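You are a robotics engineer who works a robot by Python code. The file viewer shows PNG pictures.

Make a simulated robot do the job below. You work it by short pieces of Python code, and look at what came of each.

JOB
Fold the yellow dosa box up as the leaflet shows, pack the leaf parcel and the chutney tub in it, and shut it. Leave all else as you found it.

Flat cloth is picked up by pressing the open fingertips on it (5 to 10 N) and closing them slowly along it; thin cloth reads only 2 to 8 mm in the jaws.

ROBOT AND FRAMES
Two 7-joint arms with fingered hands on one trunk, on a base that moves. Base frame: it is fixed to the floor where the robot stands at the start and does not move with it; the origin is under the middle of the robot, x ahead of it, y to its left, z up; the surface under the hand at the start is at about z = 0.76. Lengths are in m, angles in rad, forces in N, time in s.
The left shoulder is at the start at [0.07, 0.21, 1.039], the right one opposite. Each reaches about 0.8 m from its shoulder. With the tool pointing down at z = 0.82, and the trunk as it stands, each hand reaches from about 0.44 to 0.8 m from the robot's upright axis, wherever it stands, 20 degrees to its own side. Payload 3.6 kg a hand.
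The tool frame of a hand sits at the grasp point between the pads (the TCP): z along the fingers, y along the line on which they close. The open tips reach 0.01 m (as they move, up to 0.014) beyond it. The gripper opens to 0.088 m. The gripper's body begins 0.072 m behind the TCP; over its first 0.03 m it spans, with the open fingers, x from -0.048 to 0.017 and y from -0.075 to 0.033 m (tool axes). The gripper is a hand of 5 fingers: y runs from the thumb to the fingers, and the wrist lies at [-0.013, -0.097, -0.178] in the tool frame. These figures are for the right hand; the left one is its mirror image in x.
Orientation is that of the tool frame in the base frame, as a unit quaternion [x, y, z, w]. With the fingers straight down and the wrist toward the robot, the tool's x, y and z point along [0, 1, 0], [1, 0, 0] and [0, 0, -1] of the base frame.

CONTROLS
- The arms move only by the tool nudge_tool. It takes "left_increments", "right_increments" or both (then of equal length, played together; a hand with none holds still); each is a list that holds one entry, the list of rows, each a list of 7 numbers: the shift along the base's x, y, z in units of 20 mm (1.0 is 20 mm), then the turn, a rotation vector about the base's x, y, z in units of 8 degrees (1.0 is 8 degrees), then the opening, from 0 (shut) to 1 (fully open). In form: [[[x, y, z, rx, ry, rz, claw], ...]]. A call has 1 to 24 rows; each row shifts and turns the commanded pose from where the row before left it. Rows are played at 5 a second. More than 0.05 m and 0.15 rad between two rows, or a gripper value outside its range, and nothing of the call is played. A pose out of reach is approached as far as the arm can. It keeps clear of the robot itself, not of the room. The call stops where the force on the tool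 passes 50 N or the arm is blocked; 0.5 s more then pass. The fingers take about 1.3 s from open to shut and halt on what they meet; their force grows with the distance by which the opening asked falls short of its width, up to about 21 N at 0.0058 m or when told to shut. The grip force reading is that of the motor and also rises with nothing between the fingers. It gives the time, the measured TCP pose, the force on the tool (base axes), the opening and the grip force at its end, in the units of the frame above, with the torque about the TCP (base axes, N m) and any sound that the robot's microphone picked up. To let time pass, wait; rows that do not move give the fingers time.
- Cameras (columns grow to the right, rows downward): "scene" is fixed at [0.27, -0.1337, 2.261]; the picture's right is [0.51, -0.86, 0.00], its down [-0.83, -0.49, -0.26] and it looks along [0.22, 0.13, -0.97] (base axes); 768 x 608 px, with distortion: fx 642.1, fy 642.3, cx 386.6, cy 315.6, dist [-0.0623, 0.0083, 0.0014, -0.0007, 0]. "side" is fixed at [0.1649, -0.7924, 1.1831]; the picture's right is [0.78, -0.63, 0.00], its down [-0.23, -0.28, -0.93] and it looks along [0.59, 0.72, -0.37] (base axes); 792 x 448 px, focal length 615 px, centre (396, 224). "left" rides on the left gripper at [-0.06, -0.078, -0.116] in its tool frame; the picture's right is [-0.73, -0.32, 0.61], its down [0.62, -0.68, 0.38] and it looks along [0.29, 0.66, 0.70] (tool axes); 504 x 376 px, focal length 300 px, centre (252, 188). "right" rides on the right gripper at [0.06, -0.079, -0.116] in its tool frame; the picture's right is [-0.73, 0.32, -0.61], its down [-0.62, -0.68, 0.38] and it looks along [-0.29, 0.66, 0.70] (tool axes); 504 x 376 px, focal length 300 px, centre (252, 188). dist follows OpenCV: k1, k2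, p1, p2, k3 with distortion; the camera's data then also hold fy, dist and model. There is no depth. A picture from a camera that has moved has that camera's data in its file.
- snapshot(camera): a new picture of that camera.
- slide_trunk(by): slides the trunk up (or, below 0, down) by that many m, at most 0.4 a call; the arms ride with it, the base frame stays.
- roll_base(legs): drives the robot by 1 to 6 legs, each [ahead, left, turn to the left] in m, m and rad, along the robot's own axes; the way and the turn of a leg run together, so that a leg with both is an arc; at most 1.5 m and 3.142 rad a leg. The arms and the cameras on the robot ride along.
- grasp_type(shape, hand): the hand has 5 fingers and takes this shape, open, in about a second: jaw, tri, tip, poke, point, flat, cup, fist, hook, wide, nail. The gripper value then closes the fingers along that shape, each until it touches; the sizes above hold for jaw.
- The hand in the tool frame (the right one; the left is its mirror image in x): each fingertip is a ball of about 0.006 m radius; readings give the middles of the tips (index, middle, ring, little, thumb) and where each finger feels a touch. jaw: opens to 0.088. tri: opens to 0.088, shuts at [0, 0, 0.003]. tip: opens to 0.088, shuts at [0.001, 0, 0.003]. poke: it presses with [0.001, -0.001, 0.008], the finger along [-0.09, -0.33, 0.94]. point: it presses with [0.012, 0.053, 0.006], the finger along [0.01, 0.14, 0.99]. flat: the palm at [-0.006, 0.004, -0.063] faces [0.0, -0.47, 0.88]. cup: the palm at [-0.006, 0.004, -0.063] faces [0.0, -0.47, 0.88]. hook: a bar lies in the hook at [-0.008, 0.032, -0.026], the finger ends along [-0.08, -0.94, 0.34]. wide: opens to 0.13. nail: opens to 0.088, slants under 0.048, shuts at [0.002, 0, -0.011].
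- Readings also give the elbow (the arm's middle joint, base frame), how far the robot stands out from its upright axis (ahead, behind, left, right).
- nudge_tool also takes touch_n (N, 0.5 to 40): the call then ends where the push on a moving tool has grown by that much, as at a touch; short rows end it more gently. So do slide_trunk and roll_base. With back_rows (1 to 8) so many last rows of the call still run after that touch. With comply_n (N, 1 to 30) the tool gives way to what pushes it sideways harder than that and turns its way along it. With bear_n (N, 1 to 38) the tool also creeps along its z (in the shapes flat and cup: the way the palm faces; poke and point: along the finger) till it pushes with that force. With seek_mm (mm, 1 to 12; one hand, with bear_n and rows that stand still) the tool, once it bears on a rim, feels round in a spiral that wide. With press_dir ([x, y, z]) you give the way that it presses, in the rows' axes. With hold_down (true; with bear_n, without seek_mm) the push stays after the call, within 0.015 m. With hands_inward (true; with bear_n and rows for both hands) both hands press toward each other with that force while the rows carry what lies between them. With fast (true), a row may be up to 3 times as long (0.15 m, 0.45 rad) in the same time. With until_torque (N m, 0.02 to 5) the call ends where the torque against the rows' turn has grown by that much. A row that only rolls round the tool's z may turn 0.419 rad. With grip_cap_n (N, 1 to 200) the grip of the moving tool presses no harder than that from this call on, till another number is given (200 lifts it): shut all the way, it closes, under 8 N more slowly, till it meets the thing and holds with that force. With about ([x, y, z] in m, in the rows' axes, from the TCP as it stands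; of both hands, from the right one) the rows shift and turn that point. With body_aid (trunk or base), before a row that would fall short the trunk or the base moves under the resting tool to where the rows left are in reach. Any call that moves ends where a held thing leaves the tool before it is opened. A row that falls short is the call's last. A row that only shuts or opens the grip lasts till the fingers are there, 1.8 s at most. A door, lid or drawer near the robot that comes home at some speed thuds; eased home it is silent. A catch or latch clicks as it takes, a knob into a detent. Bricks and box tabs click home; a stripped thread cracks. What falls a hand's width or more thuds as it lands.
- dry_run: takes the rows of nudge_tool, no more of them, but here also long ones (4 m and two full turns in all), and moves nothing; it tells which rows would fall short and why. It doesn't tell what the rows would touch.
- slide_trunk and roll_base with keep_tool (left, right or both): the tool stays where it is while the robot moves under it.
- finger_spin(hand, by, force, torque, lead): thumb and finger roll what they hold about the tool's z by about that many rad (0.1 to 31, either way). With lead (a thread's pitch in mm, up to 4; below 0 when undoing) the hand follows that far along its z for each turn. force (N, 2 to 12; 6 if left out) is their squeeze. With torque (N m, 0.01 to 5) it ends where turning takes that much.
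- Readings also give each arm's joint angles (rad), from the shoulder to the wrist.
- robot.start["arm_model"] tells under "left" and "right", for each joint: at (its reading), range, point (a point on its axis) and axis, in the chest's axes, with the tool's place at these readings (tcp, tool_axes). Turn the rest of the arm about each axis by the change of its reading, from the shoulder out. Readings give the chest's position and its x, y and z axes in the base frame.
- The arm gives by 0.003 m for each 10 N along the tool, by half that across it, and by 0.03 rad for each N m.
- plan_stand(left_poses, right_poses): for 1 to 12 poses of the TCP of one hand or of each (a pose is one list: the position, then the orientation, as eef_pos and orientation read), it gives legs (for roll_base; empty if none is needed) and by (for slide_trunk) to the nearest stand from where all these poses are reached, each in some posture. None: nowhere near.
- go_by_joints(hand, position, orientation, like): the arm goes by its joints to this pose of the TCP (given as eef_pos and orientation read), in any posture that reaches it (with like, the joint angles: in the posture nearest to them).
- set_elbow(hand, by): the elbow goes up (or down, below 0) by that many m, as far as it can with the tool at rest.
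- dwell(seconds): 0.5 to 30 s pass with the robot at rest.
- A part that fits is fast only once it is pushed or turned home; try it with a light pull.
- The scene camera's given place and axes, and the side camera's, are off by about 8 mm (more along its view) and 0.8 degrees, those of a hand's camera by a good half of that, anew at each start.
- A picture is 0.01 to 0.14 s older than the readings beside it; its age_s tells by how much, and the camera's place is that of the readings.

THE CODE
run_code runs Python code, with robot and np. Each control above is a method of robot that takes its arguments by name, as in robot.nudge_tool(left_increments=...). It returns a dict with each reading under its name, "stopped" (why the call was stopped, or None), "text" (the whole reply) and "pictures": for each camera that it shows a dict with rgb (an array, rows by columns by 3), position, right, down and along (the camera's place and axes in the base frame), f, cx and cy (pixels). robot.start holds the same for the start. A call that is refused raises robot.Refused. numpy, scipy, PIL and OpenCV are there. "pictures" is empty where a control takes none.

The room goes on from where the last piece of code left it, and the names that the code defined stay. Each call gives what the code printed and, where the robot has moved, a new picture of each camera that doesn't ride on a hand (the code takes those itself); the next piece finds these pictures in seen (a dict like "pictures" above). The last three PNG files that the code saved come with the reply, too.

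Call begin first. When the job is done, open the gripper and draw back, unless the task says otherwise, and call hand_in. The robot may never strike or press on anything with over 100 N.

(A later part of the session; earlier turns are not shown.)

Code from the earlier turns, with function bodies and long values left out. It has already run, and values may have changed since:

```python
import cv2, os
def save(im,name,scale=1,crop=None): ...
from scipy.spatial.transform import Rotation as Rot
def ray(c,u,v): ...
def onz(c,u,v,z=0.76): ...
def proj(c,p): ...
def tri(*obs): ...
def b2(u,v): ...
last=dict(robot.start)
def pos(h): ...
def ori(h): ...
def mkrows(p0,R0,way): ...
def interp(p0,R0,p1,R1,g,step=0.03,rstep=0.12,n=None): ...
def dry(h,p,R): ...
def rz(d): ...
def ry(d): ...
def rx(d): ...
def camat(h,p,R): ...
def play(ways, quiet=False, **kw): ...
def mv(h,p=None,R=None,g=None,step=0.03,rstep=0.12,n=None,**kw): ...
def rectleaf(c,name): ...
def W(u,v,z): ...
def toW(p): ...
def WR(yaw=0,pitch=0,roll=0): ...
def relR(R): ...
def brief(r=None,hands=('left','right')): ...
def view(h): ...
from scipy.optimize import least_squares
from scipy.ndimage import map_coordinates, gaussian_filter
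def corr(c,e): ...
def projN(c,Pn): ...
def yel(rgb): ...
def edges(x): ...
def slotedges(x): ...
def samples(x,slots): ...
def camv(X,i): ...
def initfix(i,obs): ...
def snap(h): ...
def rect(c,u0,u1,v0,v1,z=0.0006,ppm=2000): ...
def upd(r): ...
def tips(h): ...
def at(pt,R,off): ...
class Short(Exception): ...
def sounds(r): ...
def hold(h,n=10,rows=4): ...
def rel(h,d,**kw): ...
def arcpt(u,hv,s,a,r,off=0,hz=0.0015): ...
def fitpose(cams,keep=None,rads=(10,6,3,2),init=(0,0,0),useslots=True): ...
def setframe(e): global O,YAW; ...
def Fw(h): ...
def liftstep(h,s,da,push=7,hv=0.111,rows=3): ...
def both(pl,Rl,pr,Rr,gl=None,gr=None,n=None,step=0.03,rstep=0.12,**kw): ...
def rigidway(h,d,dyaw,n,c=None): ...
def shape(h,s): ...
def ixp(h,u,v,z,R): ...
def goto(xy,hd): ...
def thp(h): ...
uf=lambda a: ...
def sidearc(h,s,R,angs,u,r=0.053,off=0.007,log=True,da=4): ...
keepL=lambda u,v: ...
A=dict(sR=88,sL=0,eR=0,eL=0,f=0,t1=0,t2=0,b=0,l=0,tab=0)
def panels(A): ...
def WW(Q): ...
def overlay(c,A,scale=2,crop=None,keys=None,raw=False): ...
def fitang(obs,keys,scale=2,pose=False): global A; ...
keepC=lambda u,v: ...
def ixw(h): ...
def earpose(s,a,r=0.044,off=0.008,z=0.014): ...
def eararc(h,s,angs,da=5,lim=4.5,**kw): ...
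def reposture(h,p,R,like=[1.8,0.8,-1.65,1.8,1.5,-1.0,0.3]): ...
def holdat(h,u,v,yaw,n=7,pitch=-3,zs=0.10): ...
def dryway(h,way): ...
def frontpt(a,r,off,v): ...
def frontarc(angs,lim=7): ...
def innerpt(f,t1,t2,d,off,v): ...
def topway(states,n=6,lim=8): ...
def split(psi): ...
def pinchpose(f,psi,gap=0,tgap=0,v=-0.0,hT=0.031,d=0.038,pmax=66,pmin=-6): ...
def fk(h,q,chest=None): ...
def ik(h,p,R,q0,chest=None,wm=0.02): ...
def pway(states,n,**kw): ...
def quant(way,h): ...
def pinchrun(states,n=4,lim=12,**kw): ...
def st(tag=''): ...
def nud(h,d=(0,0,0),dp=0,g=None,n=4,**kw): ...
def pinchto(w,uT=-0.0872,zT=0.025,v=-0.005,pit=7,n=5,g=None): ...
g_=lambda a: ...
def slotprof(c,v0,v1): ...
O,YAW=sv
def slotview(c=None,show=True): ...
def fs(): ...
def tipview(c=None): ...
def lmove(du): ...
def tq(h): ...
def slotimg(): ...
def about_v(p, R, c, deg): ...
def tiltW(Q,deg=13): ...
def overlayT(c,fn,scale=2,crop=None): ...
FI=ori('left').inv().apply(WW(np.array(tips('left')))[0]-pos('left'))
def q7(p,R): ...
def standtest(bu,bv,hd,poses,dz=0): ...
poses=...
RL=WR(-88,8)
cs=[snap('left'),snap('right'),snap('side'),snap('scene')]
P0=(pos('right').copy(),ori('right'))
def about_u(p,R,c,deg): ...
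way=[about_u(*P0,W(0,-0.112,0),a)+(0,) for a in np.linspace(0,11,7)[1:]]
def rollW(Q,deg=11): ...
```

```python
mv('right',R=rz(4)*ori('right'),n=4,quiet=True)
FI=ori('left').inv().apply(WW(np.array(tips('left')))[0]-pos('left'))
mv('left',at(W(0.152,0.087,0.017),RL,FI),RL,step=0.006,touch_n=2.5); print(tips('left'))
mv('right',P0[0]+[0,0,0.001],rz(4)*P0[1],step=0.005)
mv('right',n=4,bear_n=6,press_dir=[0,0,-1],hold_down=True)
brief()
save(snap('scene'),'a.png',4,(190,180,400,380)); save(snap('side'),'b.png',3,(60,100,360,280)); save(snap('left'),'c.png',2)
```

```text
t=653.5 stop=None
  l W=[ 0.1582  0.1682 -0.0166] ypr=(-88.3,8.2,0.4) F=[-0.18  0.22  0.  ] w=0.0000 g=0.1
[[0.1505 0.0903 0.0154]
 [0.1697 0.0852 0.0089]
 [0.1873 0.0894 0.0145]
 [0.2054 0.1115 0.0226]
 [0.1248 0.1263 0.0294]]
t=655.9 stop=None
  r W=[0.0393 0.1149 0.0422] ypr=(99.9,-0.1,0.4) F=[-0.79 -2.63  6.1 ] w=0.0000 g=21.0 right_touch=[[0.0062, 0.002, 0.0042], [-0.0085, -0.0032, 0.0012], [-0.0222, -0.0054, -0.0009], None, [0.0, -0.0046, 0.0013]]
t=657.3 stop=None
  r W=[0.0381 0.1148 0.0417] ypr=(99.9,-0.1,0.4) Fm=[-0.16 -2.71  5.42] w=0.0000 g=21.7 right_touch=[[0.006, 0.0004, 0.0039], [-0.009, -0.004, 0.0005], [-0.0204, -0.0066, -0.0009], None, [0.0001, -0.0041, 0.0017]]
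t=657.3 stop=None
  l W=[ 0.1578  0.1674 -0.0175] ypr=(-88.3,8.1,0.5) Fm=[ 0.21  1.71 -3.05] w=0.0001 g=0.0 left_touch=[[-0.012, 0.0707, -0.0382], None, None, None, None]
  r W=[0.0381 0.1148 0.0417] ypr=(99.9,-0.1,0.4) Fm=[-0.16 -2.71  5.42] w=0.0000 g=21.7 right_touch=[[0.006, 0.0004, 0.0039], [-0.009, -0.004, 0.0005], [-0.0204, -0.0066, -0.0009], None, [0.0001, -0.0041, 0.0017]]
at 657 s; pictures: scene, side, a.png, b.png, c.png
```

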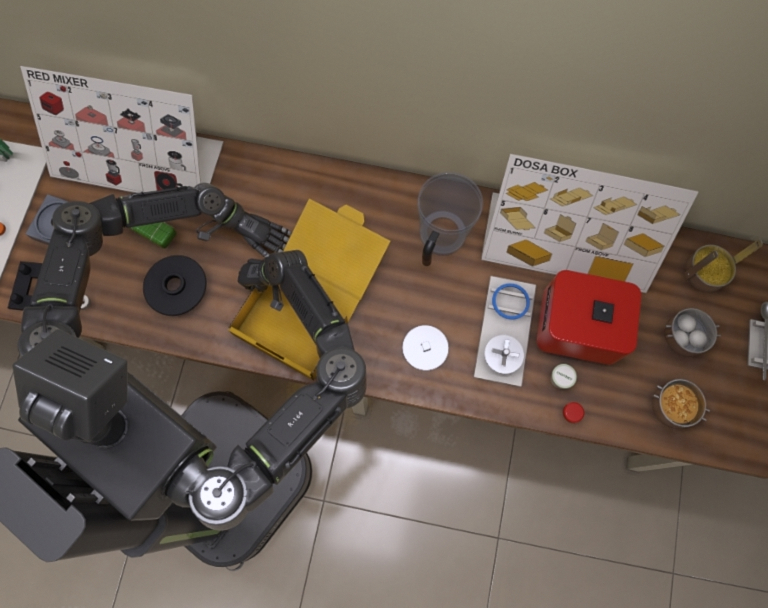

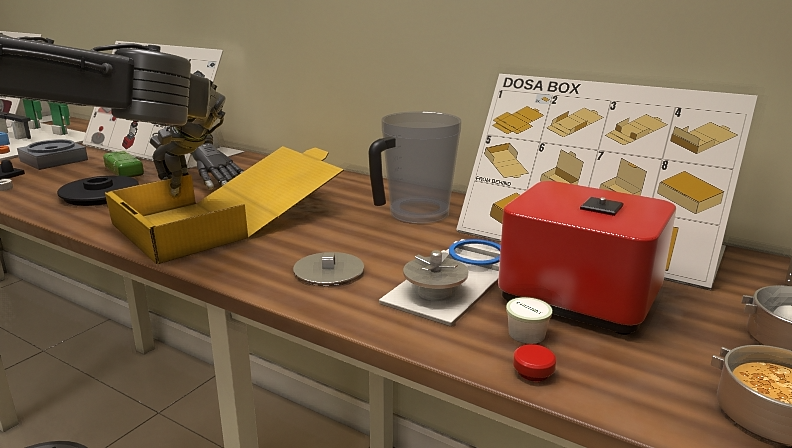

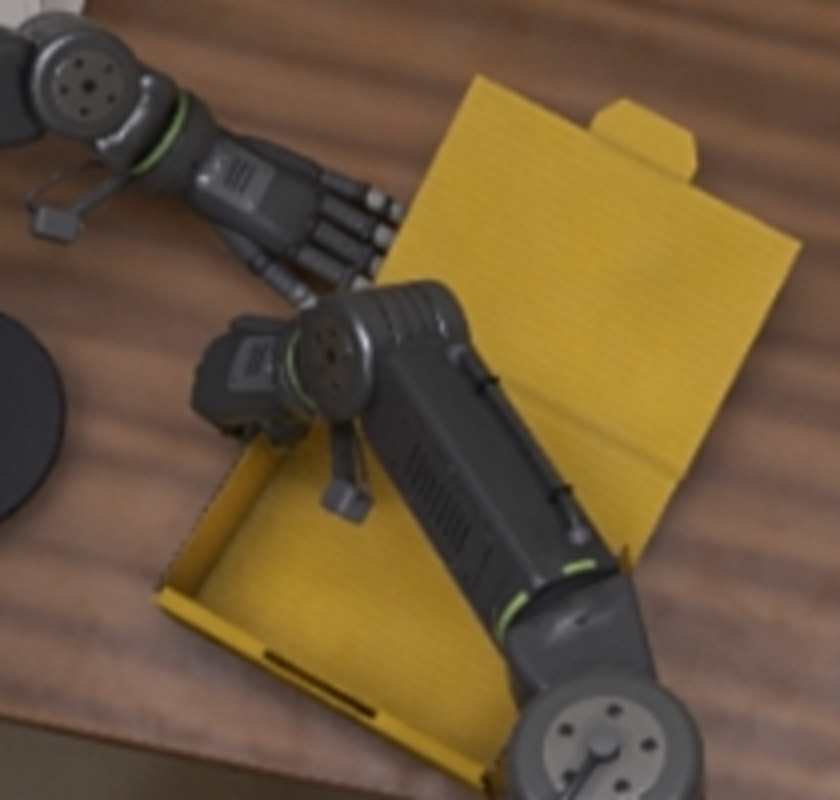

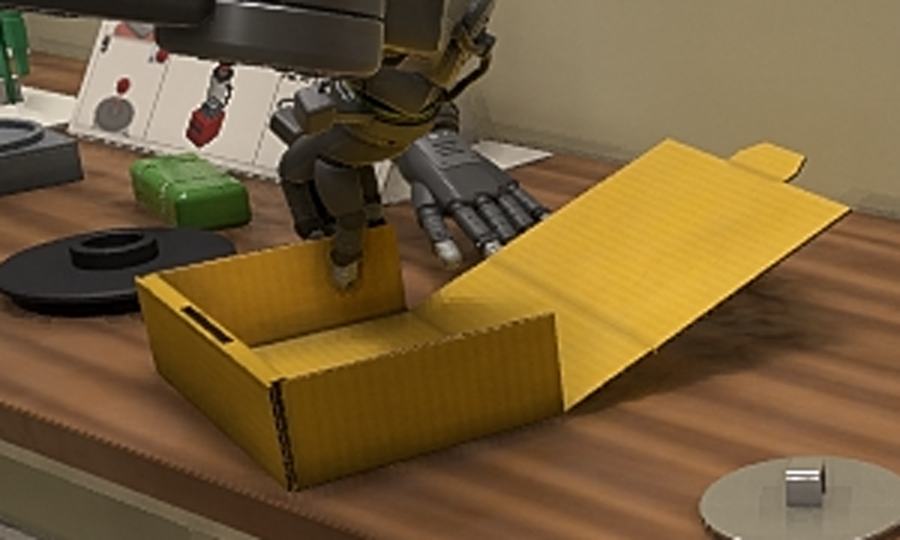

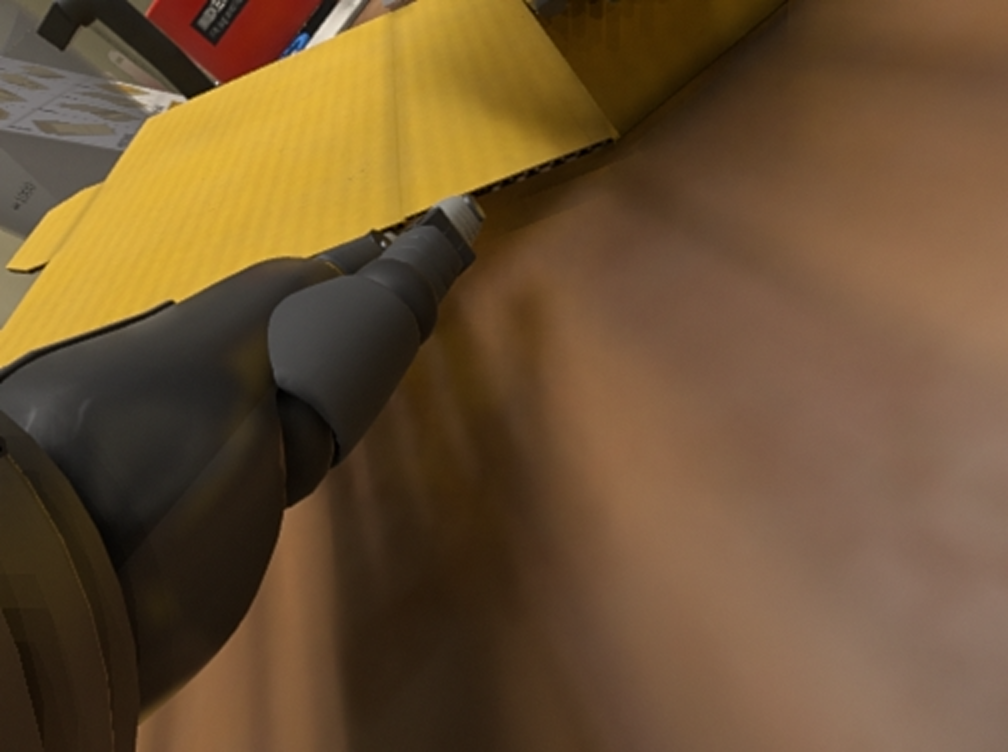

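```python
mv('right',n=5,bear_n=13,press_dir=[0,0,-1],hold_down=True)
def arcpt(a,r,off=0.009,v=0.085):
    a=np.radians(a); return W(0.0805+r*np.cos(a)+off*np.sin(a),v,r*np.sin(a)-off*np.cos(a))
for a,p,v in((28,15,0.087),(38,22,0.084),(48,24,0.084),(58,24,0.084)):
    R=WR(-90,p); mv('left',at(arcpt(a,0.078,v=v),R,FI),R,step=0.004); print(tips('left')[0],Fw('right'))
save(snap('scene'),'a.png',4,(190,180,400,380)); save(snap('side'),'b.png',3,(60,70,360,280)); save(snap('left'),'c.png',2)
```

```text
t=658.9 stop=None
  r W=[0.0388 0.1155 0.0381] ypr=(99.8,-0.1,0.4) Fm=[ 0.81 -2.57  9.1 ] w=0.0000 g=20.8 right_touch=[[0.0065, 0.0003, 0.0042], [-0.0079, -0.0021, 0.0008], [-0.0212, -0.0072, -0.0005], None, [0.0006, -0.0039, 0.002]]
t=660.1 stop=None
  l W=[ 0.1631  0.1588 -0.0121] ypr=(-89.9,15.1,-0.3) F=[ 0.74 -0.58 -2.4 ] w=0.0001 g=0.1 left_touch=[[-0.013, 0.0695, -0.0368], None, None, None, None]
[0.1538 0.0853 0.029 ] [ 2.2231 -1.7516 11.4   ]
t=661.3 stop=None
  l W=[ 0.1575  0.1525 -0.0094] ypr=(-89.8,21.7,0.1) F=[ 1.11  0.99 -2.6 ] w=0.0808 g=0.0 left_touch=[[-0.0146, 0.072, -0.0437], None, None, None, None]
[0.1459 0.087  0.0412] [-1.0774 -2.4978 13.5   ]
t=662.7 stop=None
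  l W=[0.15   0.1508 0.001 ] ypr=(-90.0,24.0,0.2) F=[ 2.48  0.63 -0.3 ] w=0.0001 g=0.0 left_touch=[[-0.0143, 0.0687, -0.0387], None, None, None, None]
[0.1408 0.0848 0.0538] [ 0.5891 -1.9756 13.5   ]
t=664.1 stop=None
  l W=[0.1388 0.1484 0.008 ] ypr=(-90.0,24.3,-0.4) F=[ 2.53  0.13 -1.2 ] w=0.0001 g=0.0 left_touch=[[-0.0146, 0.0638, -0.0346], None, None, None, None]
[0.1297 0.0836 0.0582] [-0.7141 -1.9339 12.9   ]
at 664 s; pictures: scene, side, a.png, b.png, c.png
```

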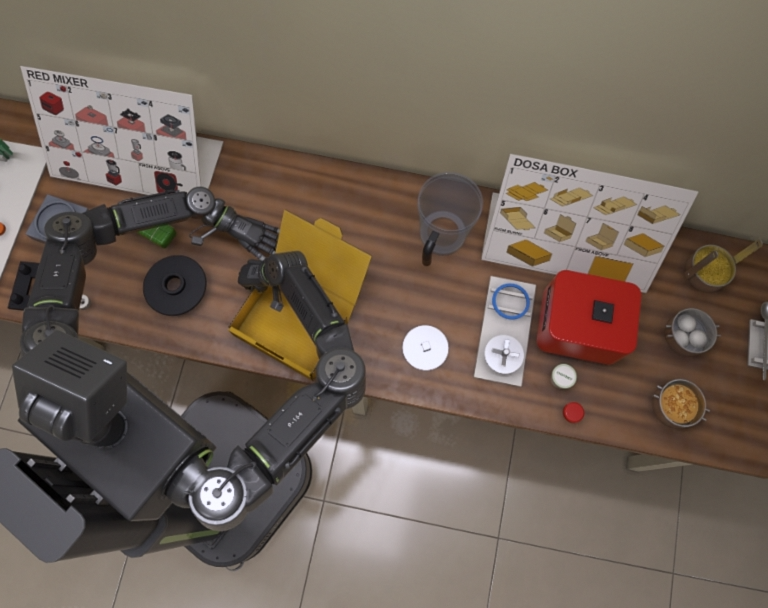

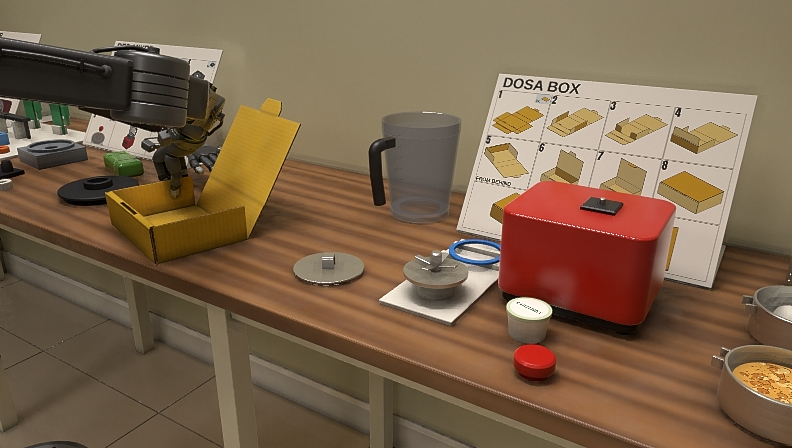

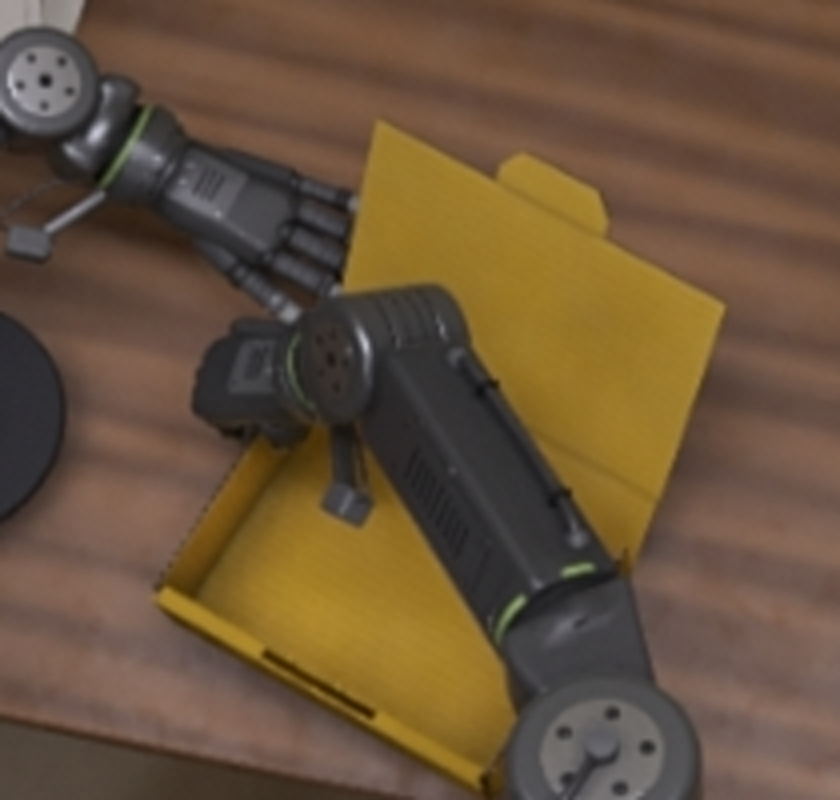

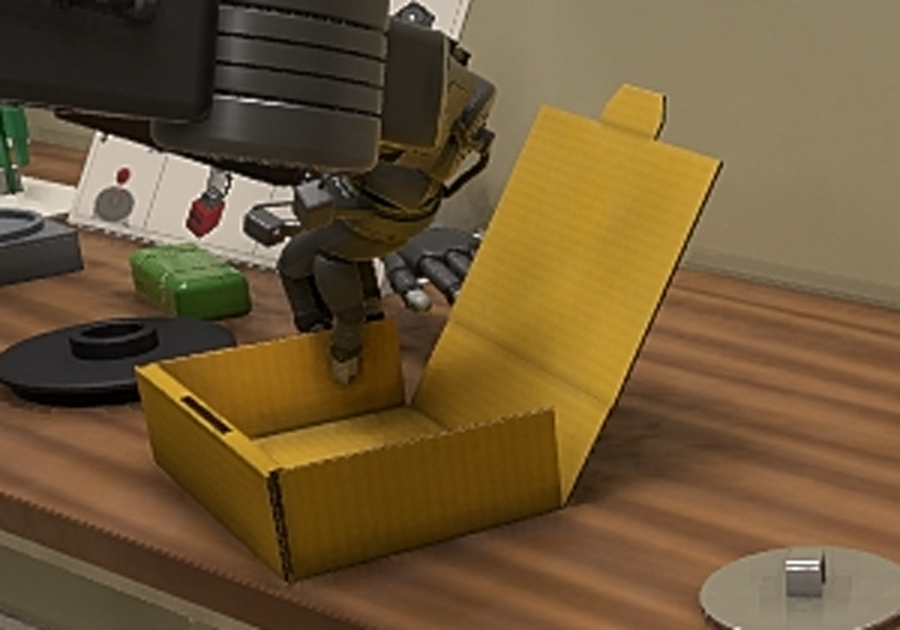

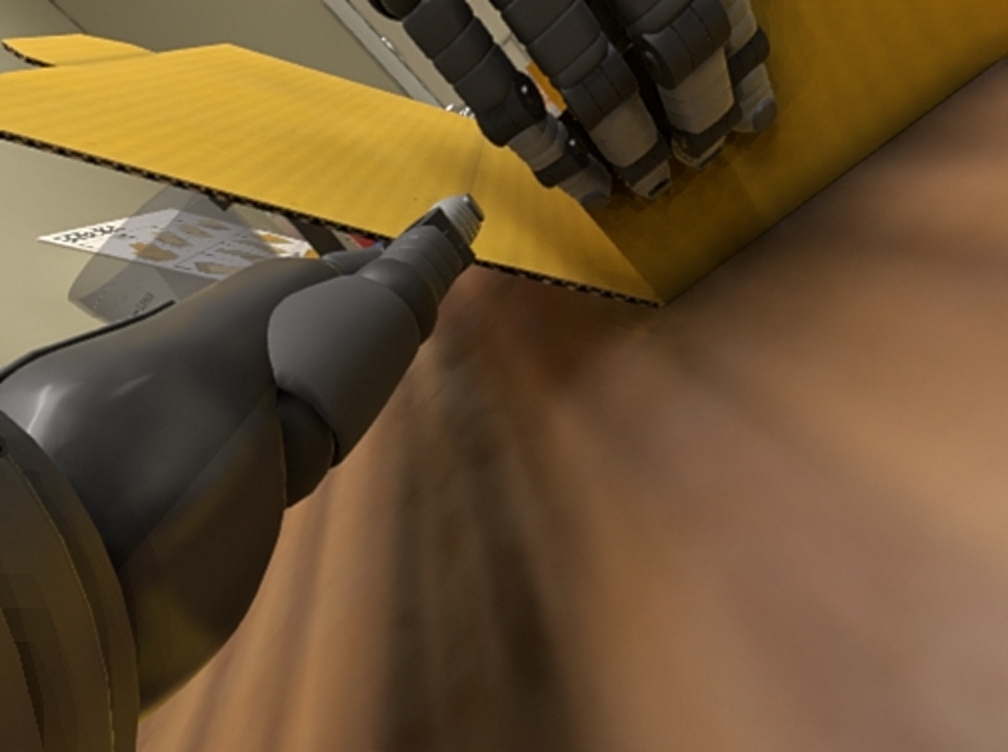

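```python
for a,p,v in((42,24,0.086),(28,20,0.09),(24,16,0.095)):
    R=WR(-90,p); mv('left',at(arcpt(a,0.078,v=v),R,FI),R,step=0.006)
rel('left',(0.0,0.07,0.012),step=0.015,quiet=True)
rel('left',(0.0,0.03,0.08),step=0.02,quiet=True)
rel('right',(0,0,0.005),n=3)
p,R=pos('right').copy(),ori('right'); c0=W(0,0,0)
way=[(c0+rz(a).apply(p-c0),rz(a)*R,0) for a in np.linspace(0,8,6)[1:]]
dryway('right',way); play({'right':way})
rel('right',(0,0,-0.003),n=3,touch_n=3)
mv('right',g=0.15,n=3,quiet=True); mv('right',g=0.45,n=2,quiet=True)
rel('right',(-0.01,0,0.08),step=0.02)
mv('right',W(-0.06,0.0,0.16),WR(25,0),quiet=True)
save(snap('scene'),'a.png',4,(190,180,400,380)); save(snap('side'),'b.png',3,(60,70,360,280)); save(snap('right'),'c.png',2)
```

```text
t=665.5 stop=None
  l W=[ 0.1533  0.1521 -0.0039] ypr=(-90.2,24.0,-0.1) F=[ 1.79 -0.2  -0.4 ] w=0.0806 g=0.1 left_touch=[[-0.0154, 0.072, -0.0412], None, None, None, None]
t=667.0 stop=None
  l W=[ 0.1646  0.1619 -0.0192] ypr=(-90.3,20.1,0.5) F=[-0.26  1.34 -0.5 ] w=0.0806 g=0.0 left_touch=[[-0.0134, 0.074, -0.0361], None, None, None, None]
t=667.7 stop=None
  l W=[ 0.1655  0.1654 -0.0191] ypr=(-90.0,15.7,0.1) F=[-0.11  0.82  0.5 ] w=0.0000 g=0.0
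t=671.7 stop=None
  r W=[0.0376 0.1159 0.0388] ypr=(99.9,-0.1,0.4) F=[ 1.58 -1.18  4.3 ] w=0.0000 g=20.6 right_touch=[[0.0061, 0.001, 0.0036], [-0.0095, -0.003, 0.0007], [-0.0214, -0.007, -0.0009], None, [0.0002, -0.0035, 0.0015]]
  dry: every row is in reach
t=673.3 stop=None
  r W=[0.0201 0.12   0.0381] ypr=(107.9,0.0,0.6) F=[0.41 0.06 3.  ] w=0.0000 g=21.3 right_touch=[[0.0056, 0.0003, 0.0033], [-0.0074, -0.0032, 0.0017], [-0.022, -0.0063, -0.0011], None, [-0.0004, -0.0041, 0.0021]]
t=674.5 stop=stopped in row 3 (right hand): the force on the tool changed by as much as was asked; the commanded pose now lies on the row's line, as far along as the tool got
  r W=[0.0202 0.1203 0.0383] ypr=(107.9,-0.1,0.5) F=[-0.23  0.63 -0.3 ] w=0.0000 g=21.2 right_touch=[[0.0061, 0.0001, 0.0043], [-0.0085, -0.0023, 0.001], [-0.0222, -0.0066, -0.0013], None, [0.0, -0.004, 0.0031]]
t=679.2 stop=None
  r W=[0.0107 0.1196 0.1172] ypr=(108.0,-0.0,0.5) F=[ 0.33 -0.64  0.6 ] w=0.0377 g=0.1
at 683 s; pictures: scene, side, a.png, b.png, c.png
```

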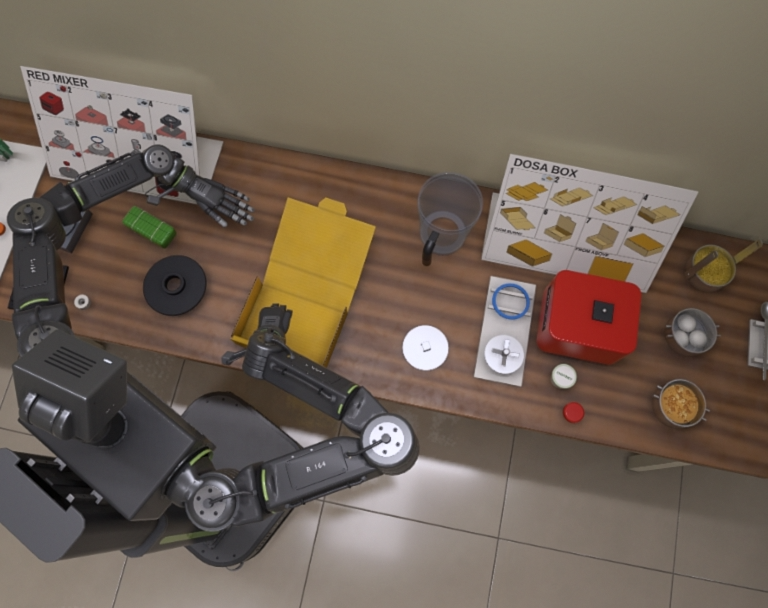

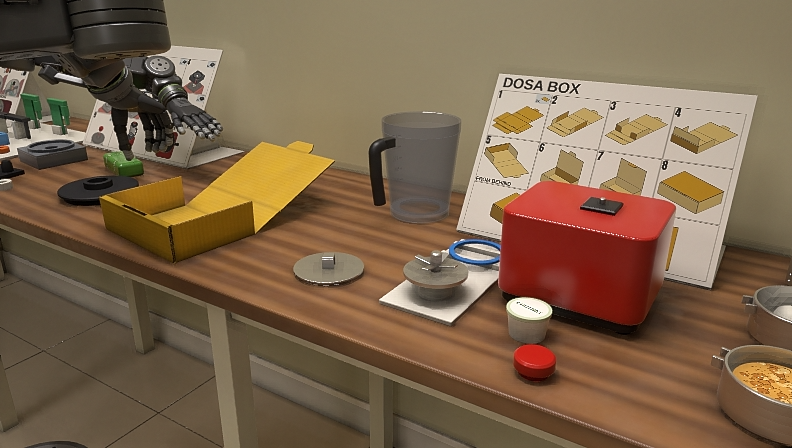

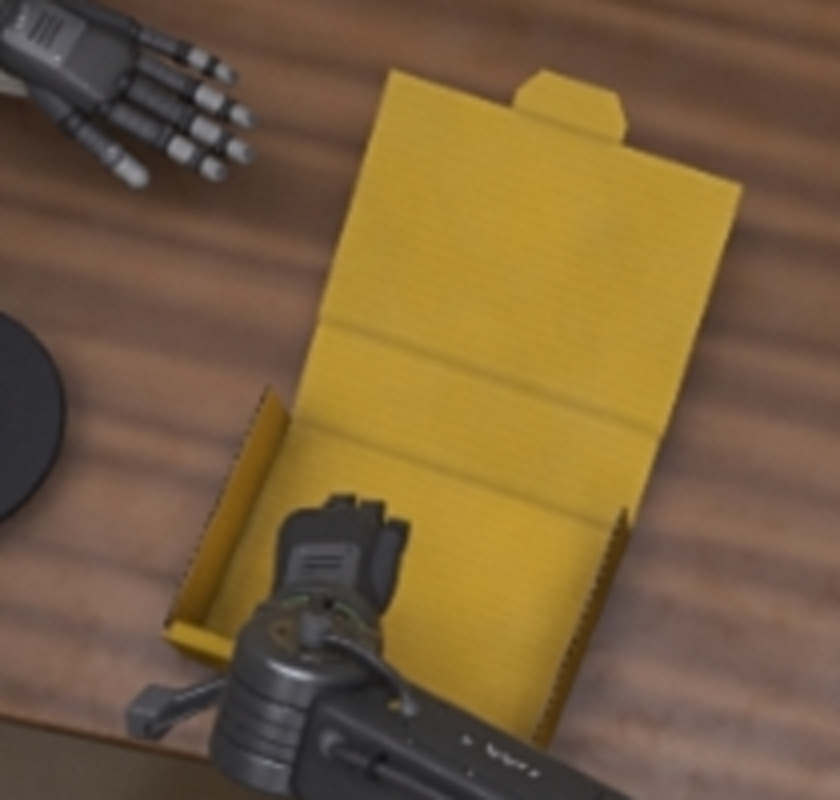

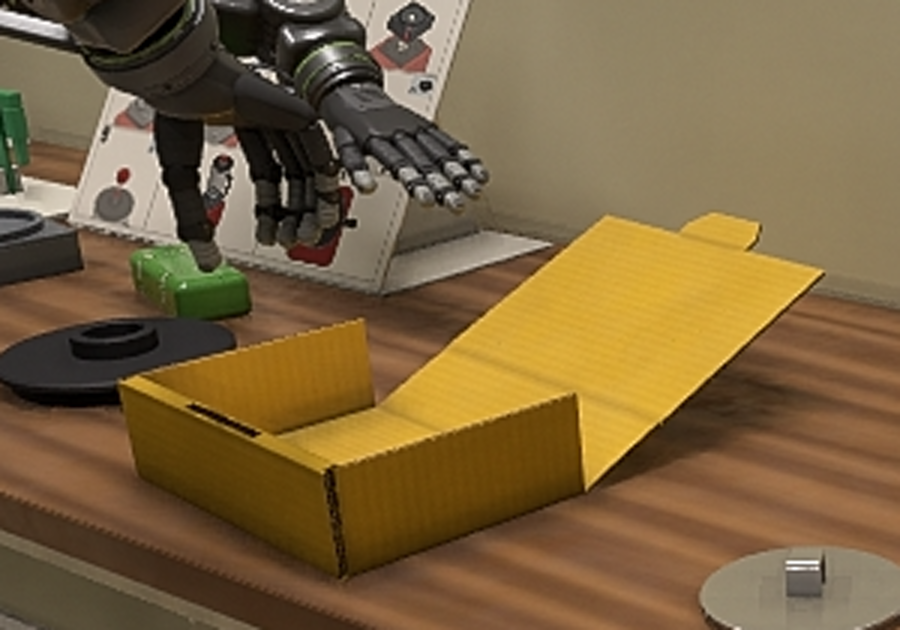

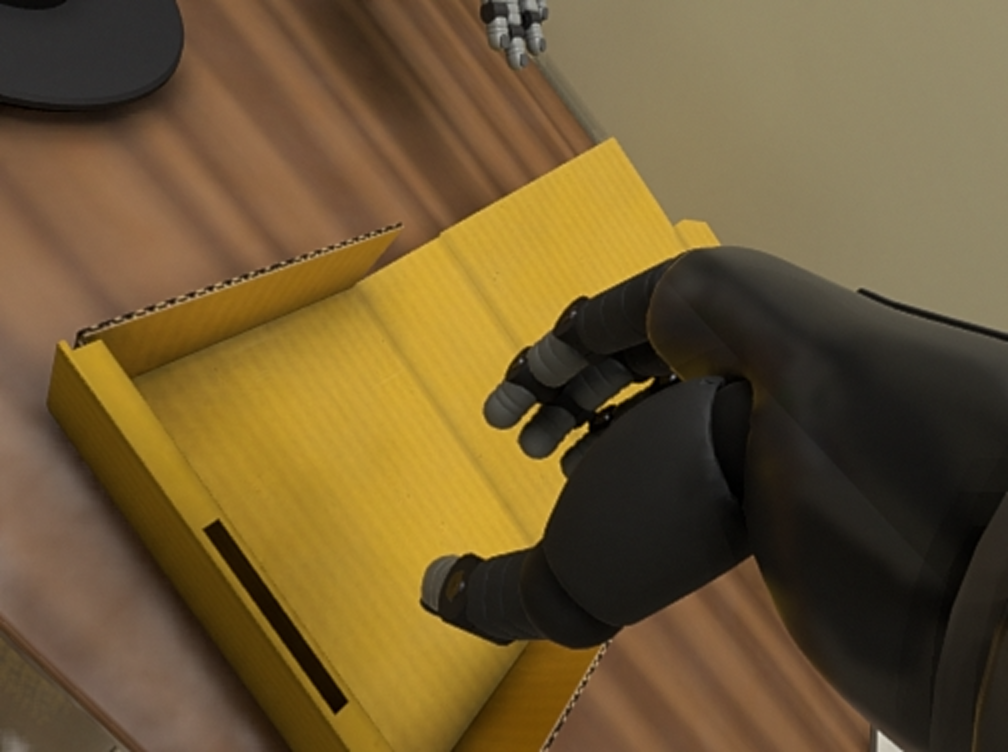

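```python
def yness(rgb):
    a=gaussian_filter(rgb.astype(float),(0.5,0.5,0)); return np.clip((a[...,1]-a[...,2])/(a[...,0]+12),0,1)
def boxpan(x,keys):
    B=dict(A); B.update(zip(keys,x[3:])); Q=Rot.from_euler('z',x[2],degrees=True)
    return {k:WW(Q.apply(P)+[x[0]/1000,x[1]/1000,0]) for k,P in panels(B).items() if k in('floor','sL','sR','f','t1','b','l','tab')}
def facepts(Pn,c):
    out={}
    for k,P in Pn.items():
        n=np.cross(P[1]-P[0],P[2]-P[1]); n/=np.linalg.norm(n); s=np.sign((c['position']-P[0])@n); out[k]=P+n*s*0.0012
    return out
def fitbox(cams,keys=('b','l'),init=(0,0,0),rads=(10,6,3,2),apply=True,fixpose=False):
    x=np.array(list(init)+[A[k] for k in keys],float); Ys=[yness(c['rgb']) for c in cams]; x0=x.copy()
    for rad in rads:
        obs=[]
        for ci,(c,Y) in enumerate(zip(cams,Ys)):
            Fp=facepts(boxpan(x,keys),c); H,Wd=Y.shape; mask=np.zeros((H*2,Wd*2),np.uint8); rd=rad*(2 if c['f']<400 else 1)
            for k,P in Fp.items():
                L=np.concatenate([a+np.linspace(0,1,8)[:,None]*(b-a) for a,b in zip(P,np.roll(P,-1,0))]); L=L[(L-c['position'])@c['along']>0.02]
                if len(L)>2: cv2.fillPoly(mask,[np.clip(projN(c,L)*2+.5,-1e4,1e4).astype(np.int32)],1)
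            mask=cv2.morphologyEx(mask,cv2.MORPH_CLOSE,np.ones((7,7),np.uint8))
            ts=np.arange(-rd,rd+.01,.25)
            for k,P in Fp.items():
                for i in range(len(P)):
                    a,b=P[i],P[(i+1)%len(P)]; m=max(1,int(np.linalg.norm(b-a)/0.008))
                    for t in (np.arange(m)+.5)/m:
                        p=a+t*(b-a)
                        if (p-c['position'])@c['along']<0.03: continue
                        uv=projN(c,np.array([p,p+(b-a)*0.01])); d=uv[1]-uv[0]; uv=uv[0]; nn=np.array([d[1],-d[0]])/np.linalg.norm(d)
                        if not(rd+4<uv[0]<Wd-rd-4 and rd+4<uv[1]<H-rd-4): continue
                        mm=[mask[int(q[1]*2+1),int(q[0]*2+1)] for q in(uv+1.5*nn,uv-1.5*nn)]
                        if mm[0]==mm[1]: continue
                        if mm[0]: nn=-nn
                        q=uv+ts[:,None]*nn; pr=map_coordinates(Y,[q[:,1],q[:,0]],order=1); g=-np.gradient(pr); j=g.argmax()
                        if j in(0,len(ts)-1) or pr[:j].max()<0.42 or pr[:j].max()-pr[j:].min()<0.2: continue
                        wv=np.clip(g-g[j]*.5,0,None); tt=(wv*ts).sum()/wv.sum()
                        obs.append((ci,k,i,t,uv+tt*nn,nn))
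        def f(x_):
            Fs=[facepts(boxpan(x_,keys),c) for c in cams]; r=[]
            for ci,c in enumerate(cams):
                o=[z for z in obs if z[0]==ci]
                if not o: continue
                P=np.array([Fs[ci][k][i]*(1-t)+t*Fs[ci][k][(i+1)%len(Fs[ci][k])] for _,k,i,t,_,_ in o])
                r.append(np.sum((projN(c,P)-np.array([z[4] for z in o]))*np.array([z[5] for z in o]),1))
            return np.concatenate(r+[(x_[3:]-x0[3:])*0.01,(x_[:3]-x0[:3])*(100 if fixpose else 0.001)])
        s=least_squares(f,x,loss='cauchy',f_scale=max(0.6,rad/4),diff_step=None,x_scale=1.0); x=s.x
    print('fitbox',x[:3].round(1),dict(zip(keys,x[3:].round(1))),[sum(z[0]==i for z in obs) for i in range(len(cams))],np.median(np.abs(s.fun)).round(2))
    if apply:
        A.update(zip(keys,x[3:])); setframe([x[0]/1000,x[1]/1000,np.radians(x[2])])
    return x
def allcams(): return [snap(h) for h in('left','right','side','scene')]
A.update(b=28,l=0,f=87)
cs=allcams(); fitbox(cs,('b','l','f','sL','sR'),init=(0,0,3))
K=('floor','sL','sR','f','t1','b','l','tab','slotT')
save(overlay(cs[1],A,keys=K),'a.png'); save(overlay(cs[2],A,3,(60,70,360,280),keys=K),'b.png'); save(overlay(cs[0],A,keys=K),'c.png')
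```

```text
fitbox [-9.2  3.   3.8] {'b': np.float64(26.3), 'l': np.float64(-2.3), 'f': np.float64(91.6), 'sL': np.float64(90.8), 'sR': np.float64(88.3)} [63, 92, 116, 94] 0.43
frame [0.5205 0.2467 0.76  ] 10.059847833808046
at 683 s; pictures: a.png, b.png, c.png
```

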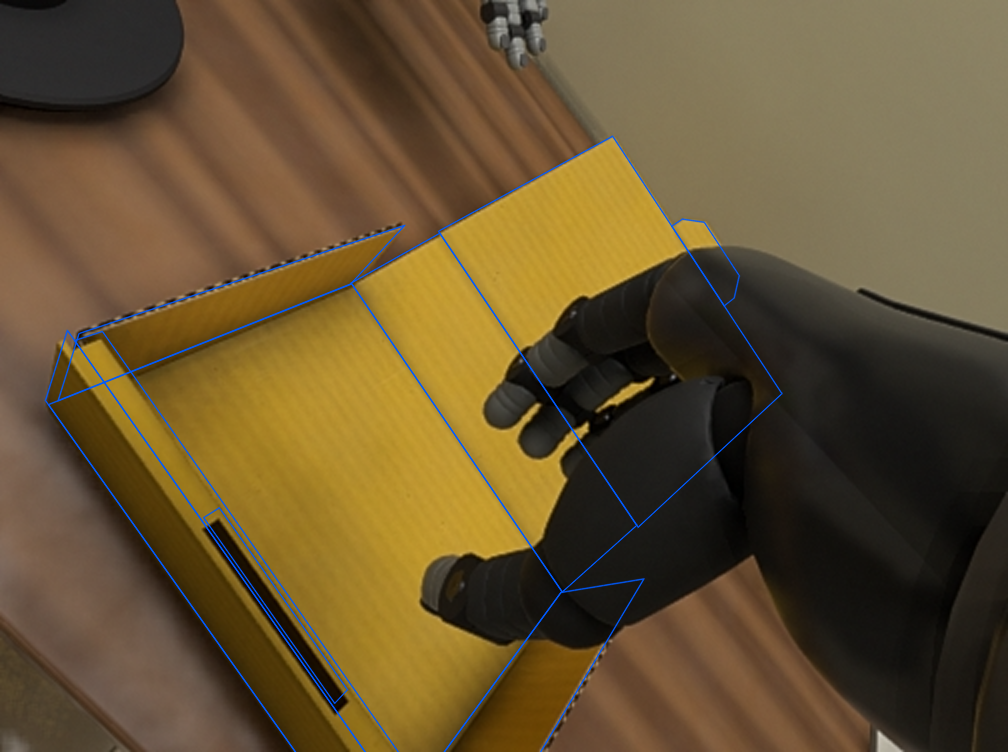

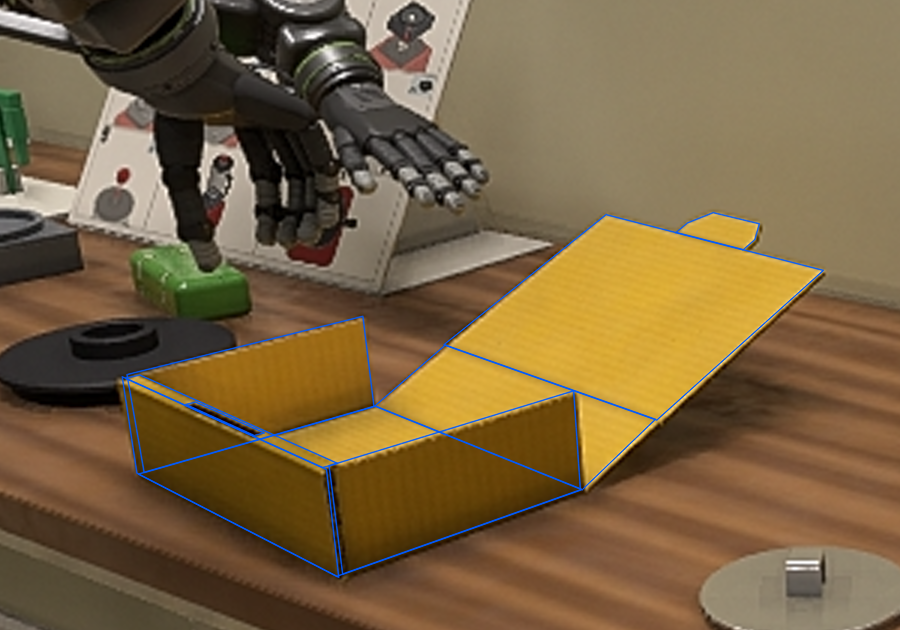

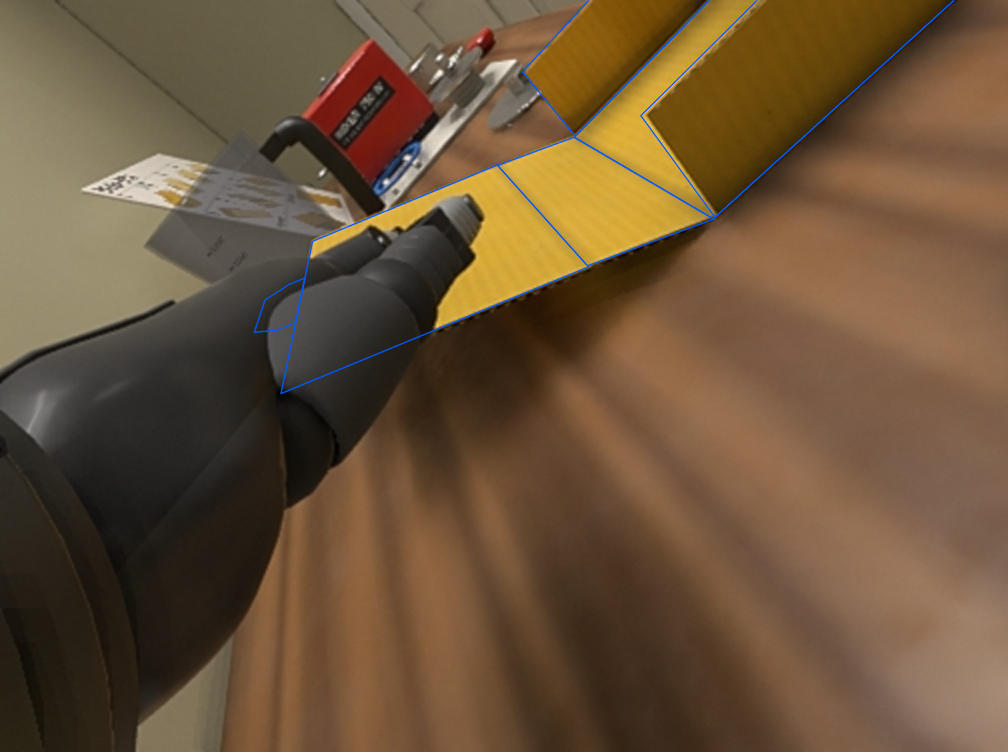

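```python
shape('right','point')
holdat('right',0.012,0.02,18,n=14)
R=WR(-90,16)
mv('left',at(arcpt(19,0.088,v=0.15),R,FI)+[0,0,0.04],R,quiet=True)
mv('left',at(arcpt(19,0.088,v=0.15),R,FI),R,step=0.01,quiet=True)
mv('left',at(arcpt(19,0.088,v=0.086),R,FI),R,step=0.006,touch_n=2.5); print(tips('left'))
for a,p,v in((32,22,0.085),(45,24,0.085),(58,24,0.085),(70,24,0.085),(80,24,0.085)):
    R=WR(-90,p); mv('left',at(arcpt(a,0.088,v=v),R,FI),R,step=0.005,quiet=True); print(a,tips('left')[0],Fw('left'),Fw('right'))
cs=allcams(); A.update(b=78,l=4,f=89); fitbox(cs,('b','l'))
save(overlay(cs[1],A,keys=K),'a.png'); save(overlay(cs[2],A,3,(60,50,360,280),keys=K),'b.png'); save(overlay(cs[0],A,keys=K),'c.png')
```

```text
right point [[0.0121, 0.054, -0.0006], [-0.0082, -0.0073, -0.0426], [-0.0207, -0.0088, -0.0478], [-0.0307, -0.0093, -0.051], [0.0164, 0.0284, -0.0226]]
t=691.6 stop=None
  r W=[-0.036  -0.0086  0.0085] ypr=(17.9,-1.6,0.4) Fm=[-2.73 -0.98 10.3 ] w=0.0002 g=0.1 right_touch=[[0.0127, 0.0574, 0.0043], None, None, None, None]
[0.0103 0.0188 0.007 ]
t=698.3 stop=None
  l W=[ 0.1765  0.1586 -0.0219] ypr=(-90.0,15.7,0.0) F=[0.07 0.39 0.  ] w=0.0000 g=0.1 left_touch=[[-0.013, 0.0601, -0.0497], None, None, None, None]
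[[0.1663 0.0862 0.02  ]
 [0.1862 0.0786 0.0148]
 [0.2035 0.0838 0.0192]
 [0.2223 0.1062 0.0243]
 [0.1422 0.1242 0.0292]]
32 [0.1603 0.0859 0.0375] [ 0.3827  0.4399 -0.4   ] [-1.9946 -2.0836 13.6   ]
45 [0.1489 0.0862 0.0554] [ 1.0783  0.9259 -1.8   ] [-2.0184 -2.7903 12.6   ]
58 [0.1364 0.0876 0.0683] [ 0.4748 -0.1858 -1.    ] [-2.6203 -2.1757 14.1   ]
70 [0.1194 0.0855 0.0772] [ 2.2599  0.7163 -1.4   ] [-2.7077 -2.6681 14.6   ]
80 [0.1053 0.0846 0.0891] [ 2.0963 -0.7781  1.1   ] [-2.4171 -1.6024 13.8   ]
fitbox [-0.1 -1.2  0.2] {'b': np.float64(76.7), 'l': np.float64(5.9)} [67, 17, 134, 95] 0.67
frame [0.5206 0.2454 0.76  ] 10.233789046993246
at 705 s; pictures: scene, side, a.png, b.png, c.png
```

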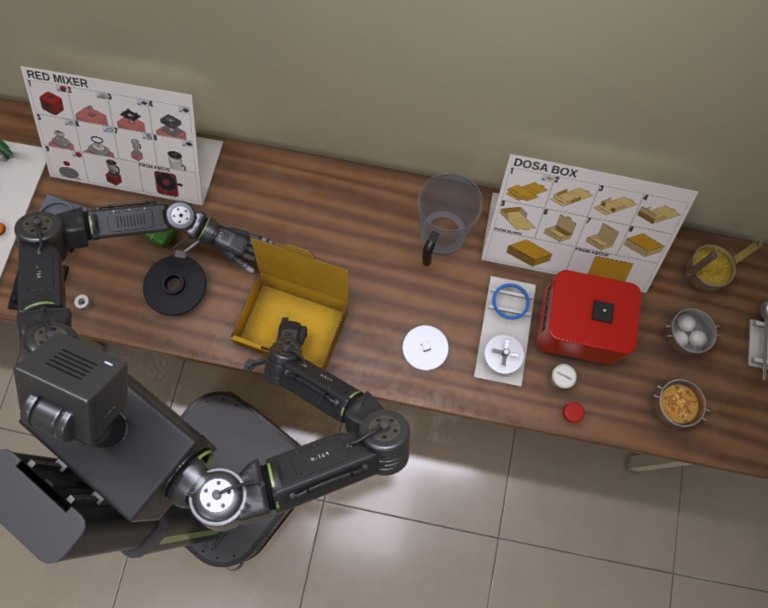

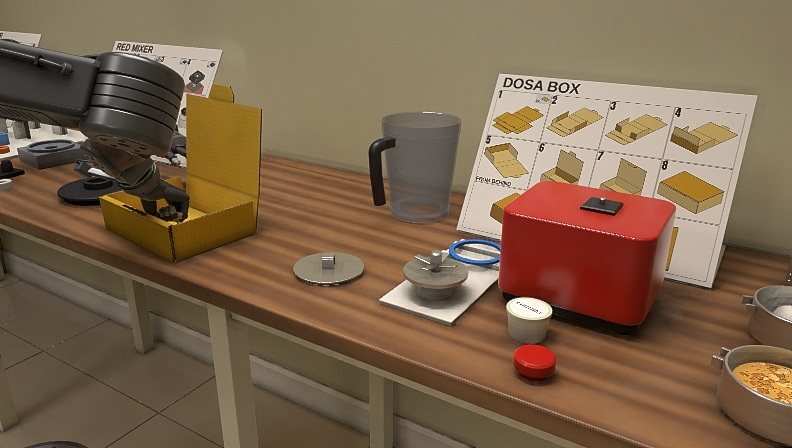

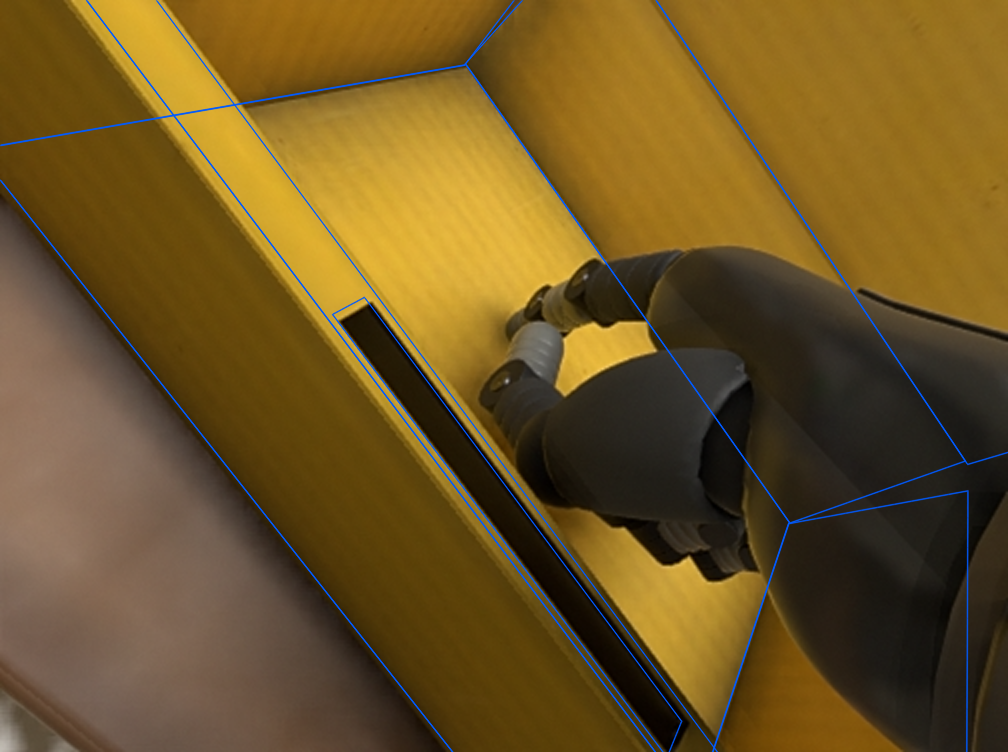

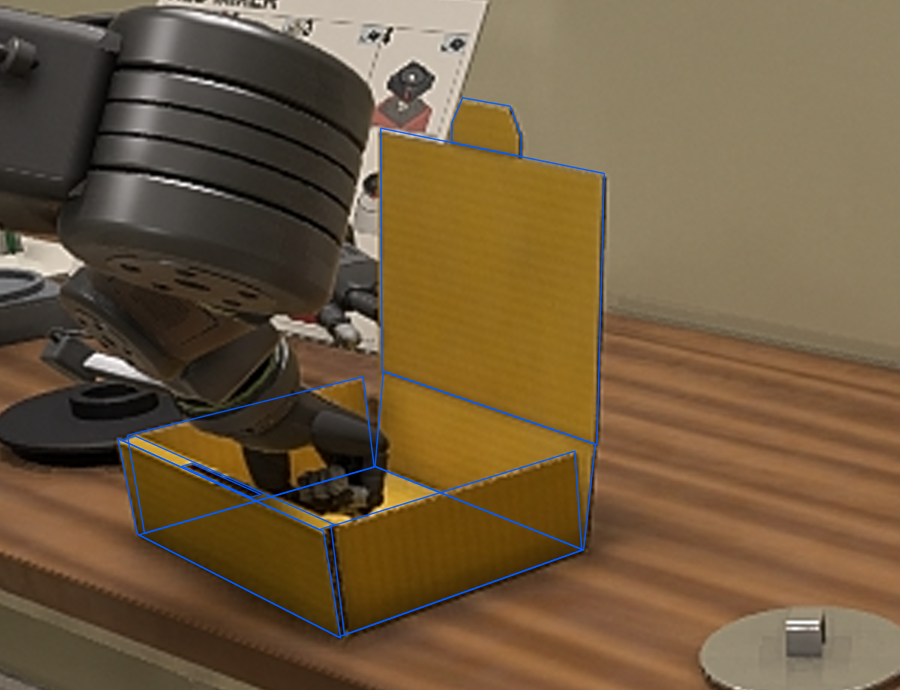

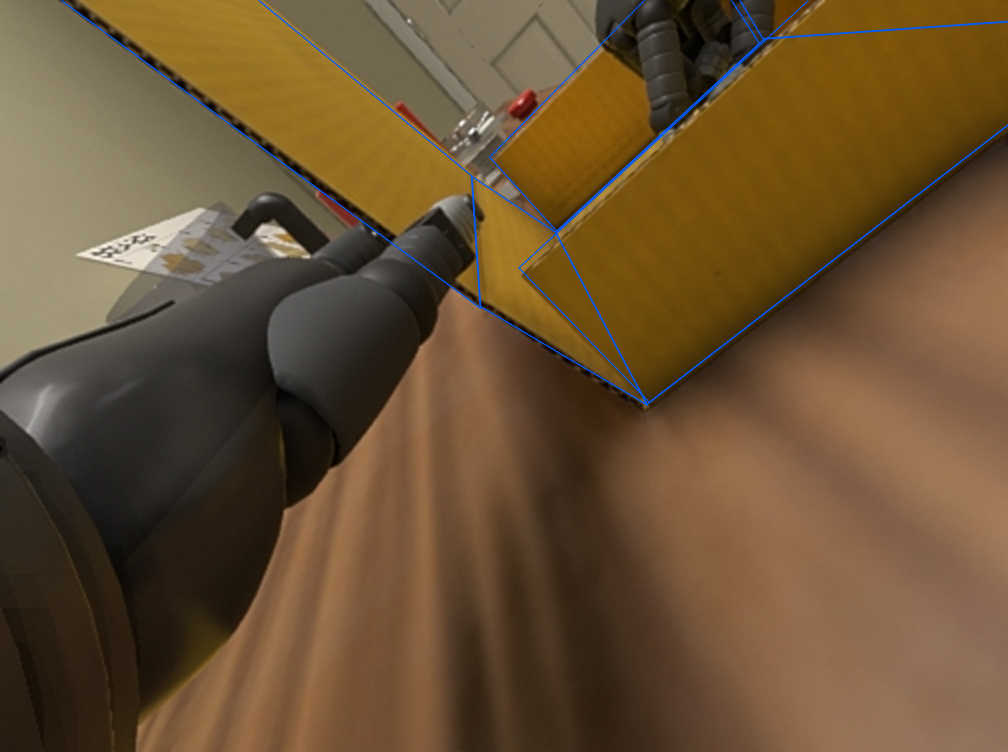

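```python
for a in (87,92,96):
    R=WR(-90,24); mv('left',at(arcpt(a,0.088,v=0.085),R,FI),R,step=0.003,quiet=True); mv('left',n=3,quiet=True); print(a,tips('left')[0],Fw('left'),Fw('right'))
    cs=allcams(); A['b']+=4; fitbox(cs,('b','l'),rads=(6,3,2))
save(overlay(cs[2],A,3,(60,50,360,280),keys=K),'b.png'); save(overlay(cs[0],A,keys=K),'c.png')
```

```text
87 [0.0926 0.0877 0.0854] [ 1.5253 -0.2754  0.02  ] [-2.6714 -1.6822 13.28  ]
fitbox [ 0.1 -2.3  0. ] {'b': np.float64(85.6), 'l': np.float64(4.5)} [39, 16, 134, 81] 0.46
frame [0.5211 0.2432 0.76  ] 10.26060690244556
92 [0.0881 0.0862 0.0857] [1.1822 0.3551 0.16  ] [-2.1839 -1.566  13.67  ]
fitbox [0.1 1.6 0. ] {'b': np.float64(88.7), 'l': np.float64(4.9)} [63, 17, 125, 88] 0.5
frame [0.5209 0.2447 0.76  ] 10.277491498986187
96 [0.0821 0.0844 0.0902] [ 4.5254 -1.1051  0.1   ] [-2.3941 -0.5924 13.12  ]
fitbox [ 0.2 -2.1  0.2] {'b': np.float64(90.3), 'l': np.float64(9.5)} [66, 16, 127, 77] 0.41
frame [0.5214 0.2427 0.76  ] 10.486064533049205
at 712 s; pictures: scene, side, b.png, c.png
```

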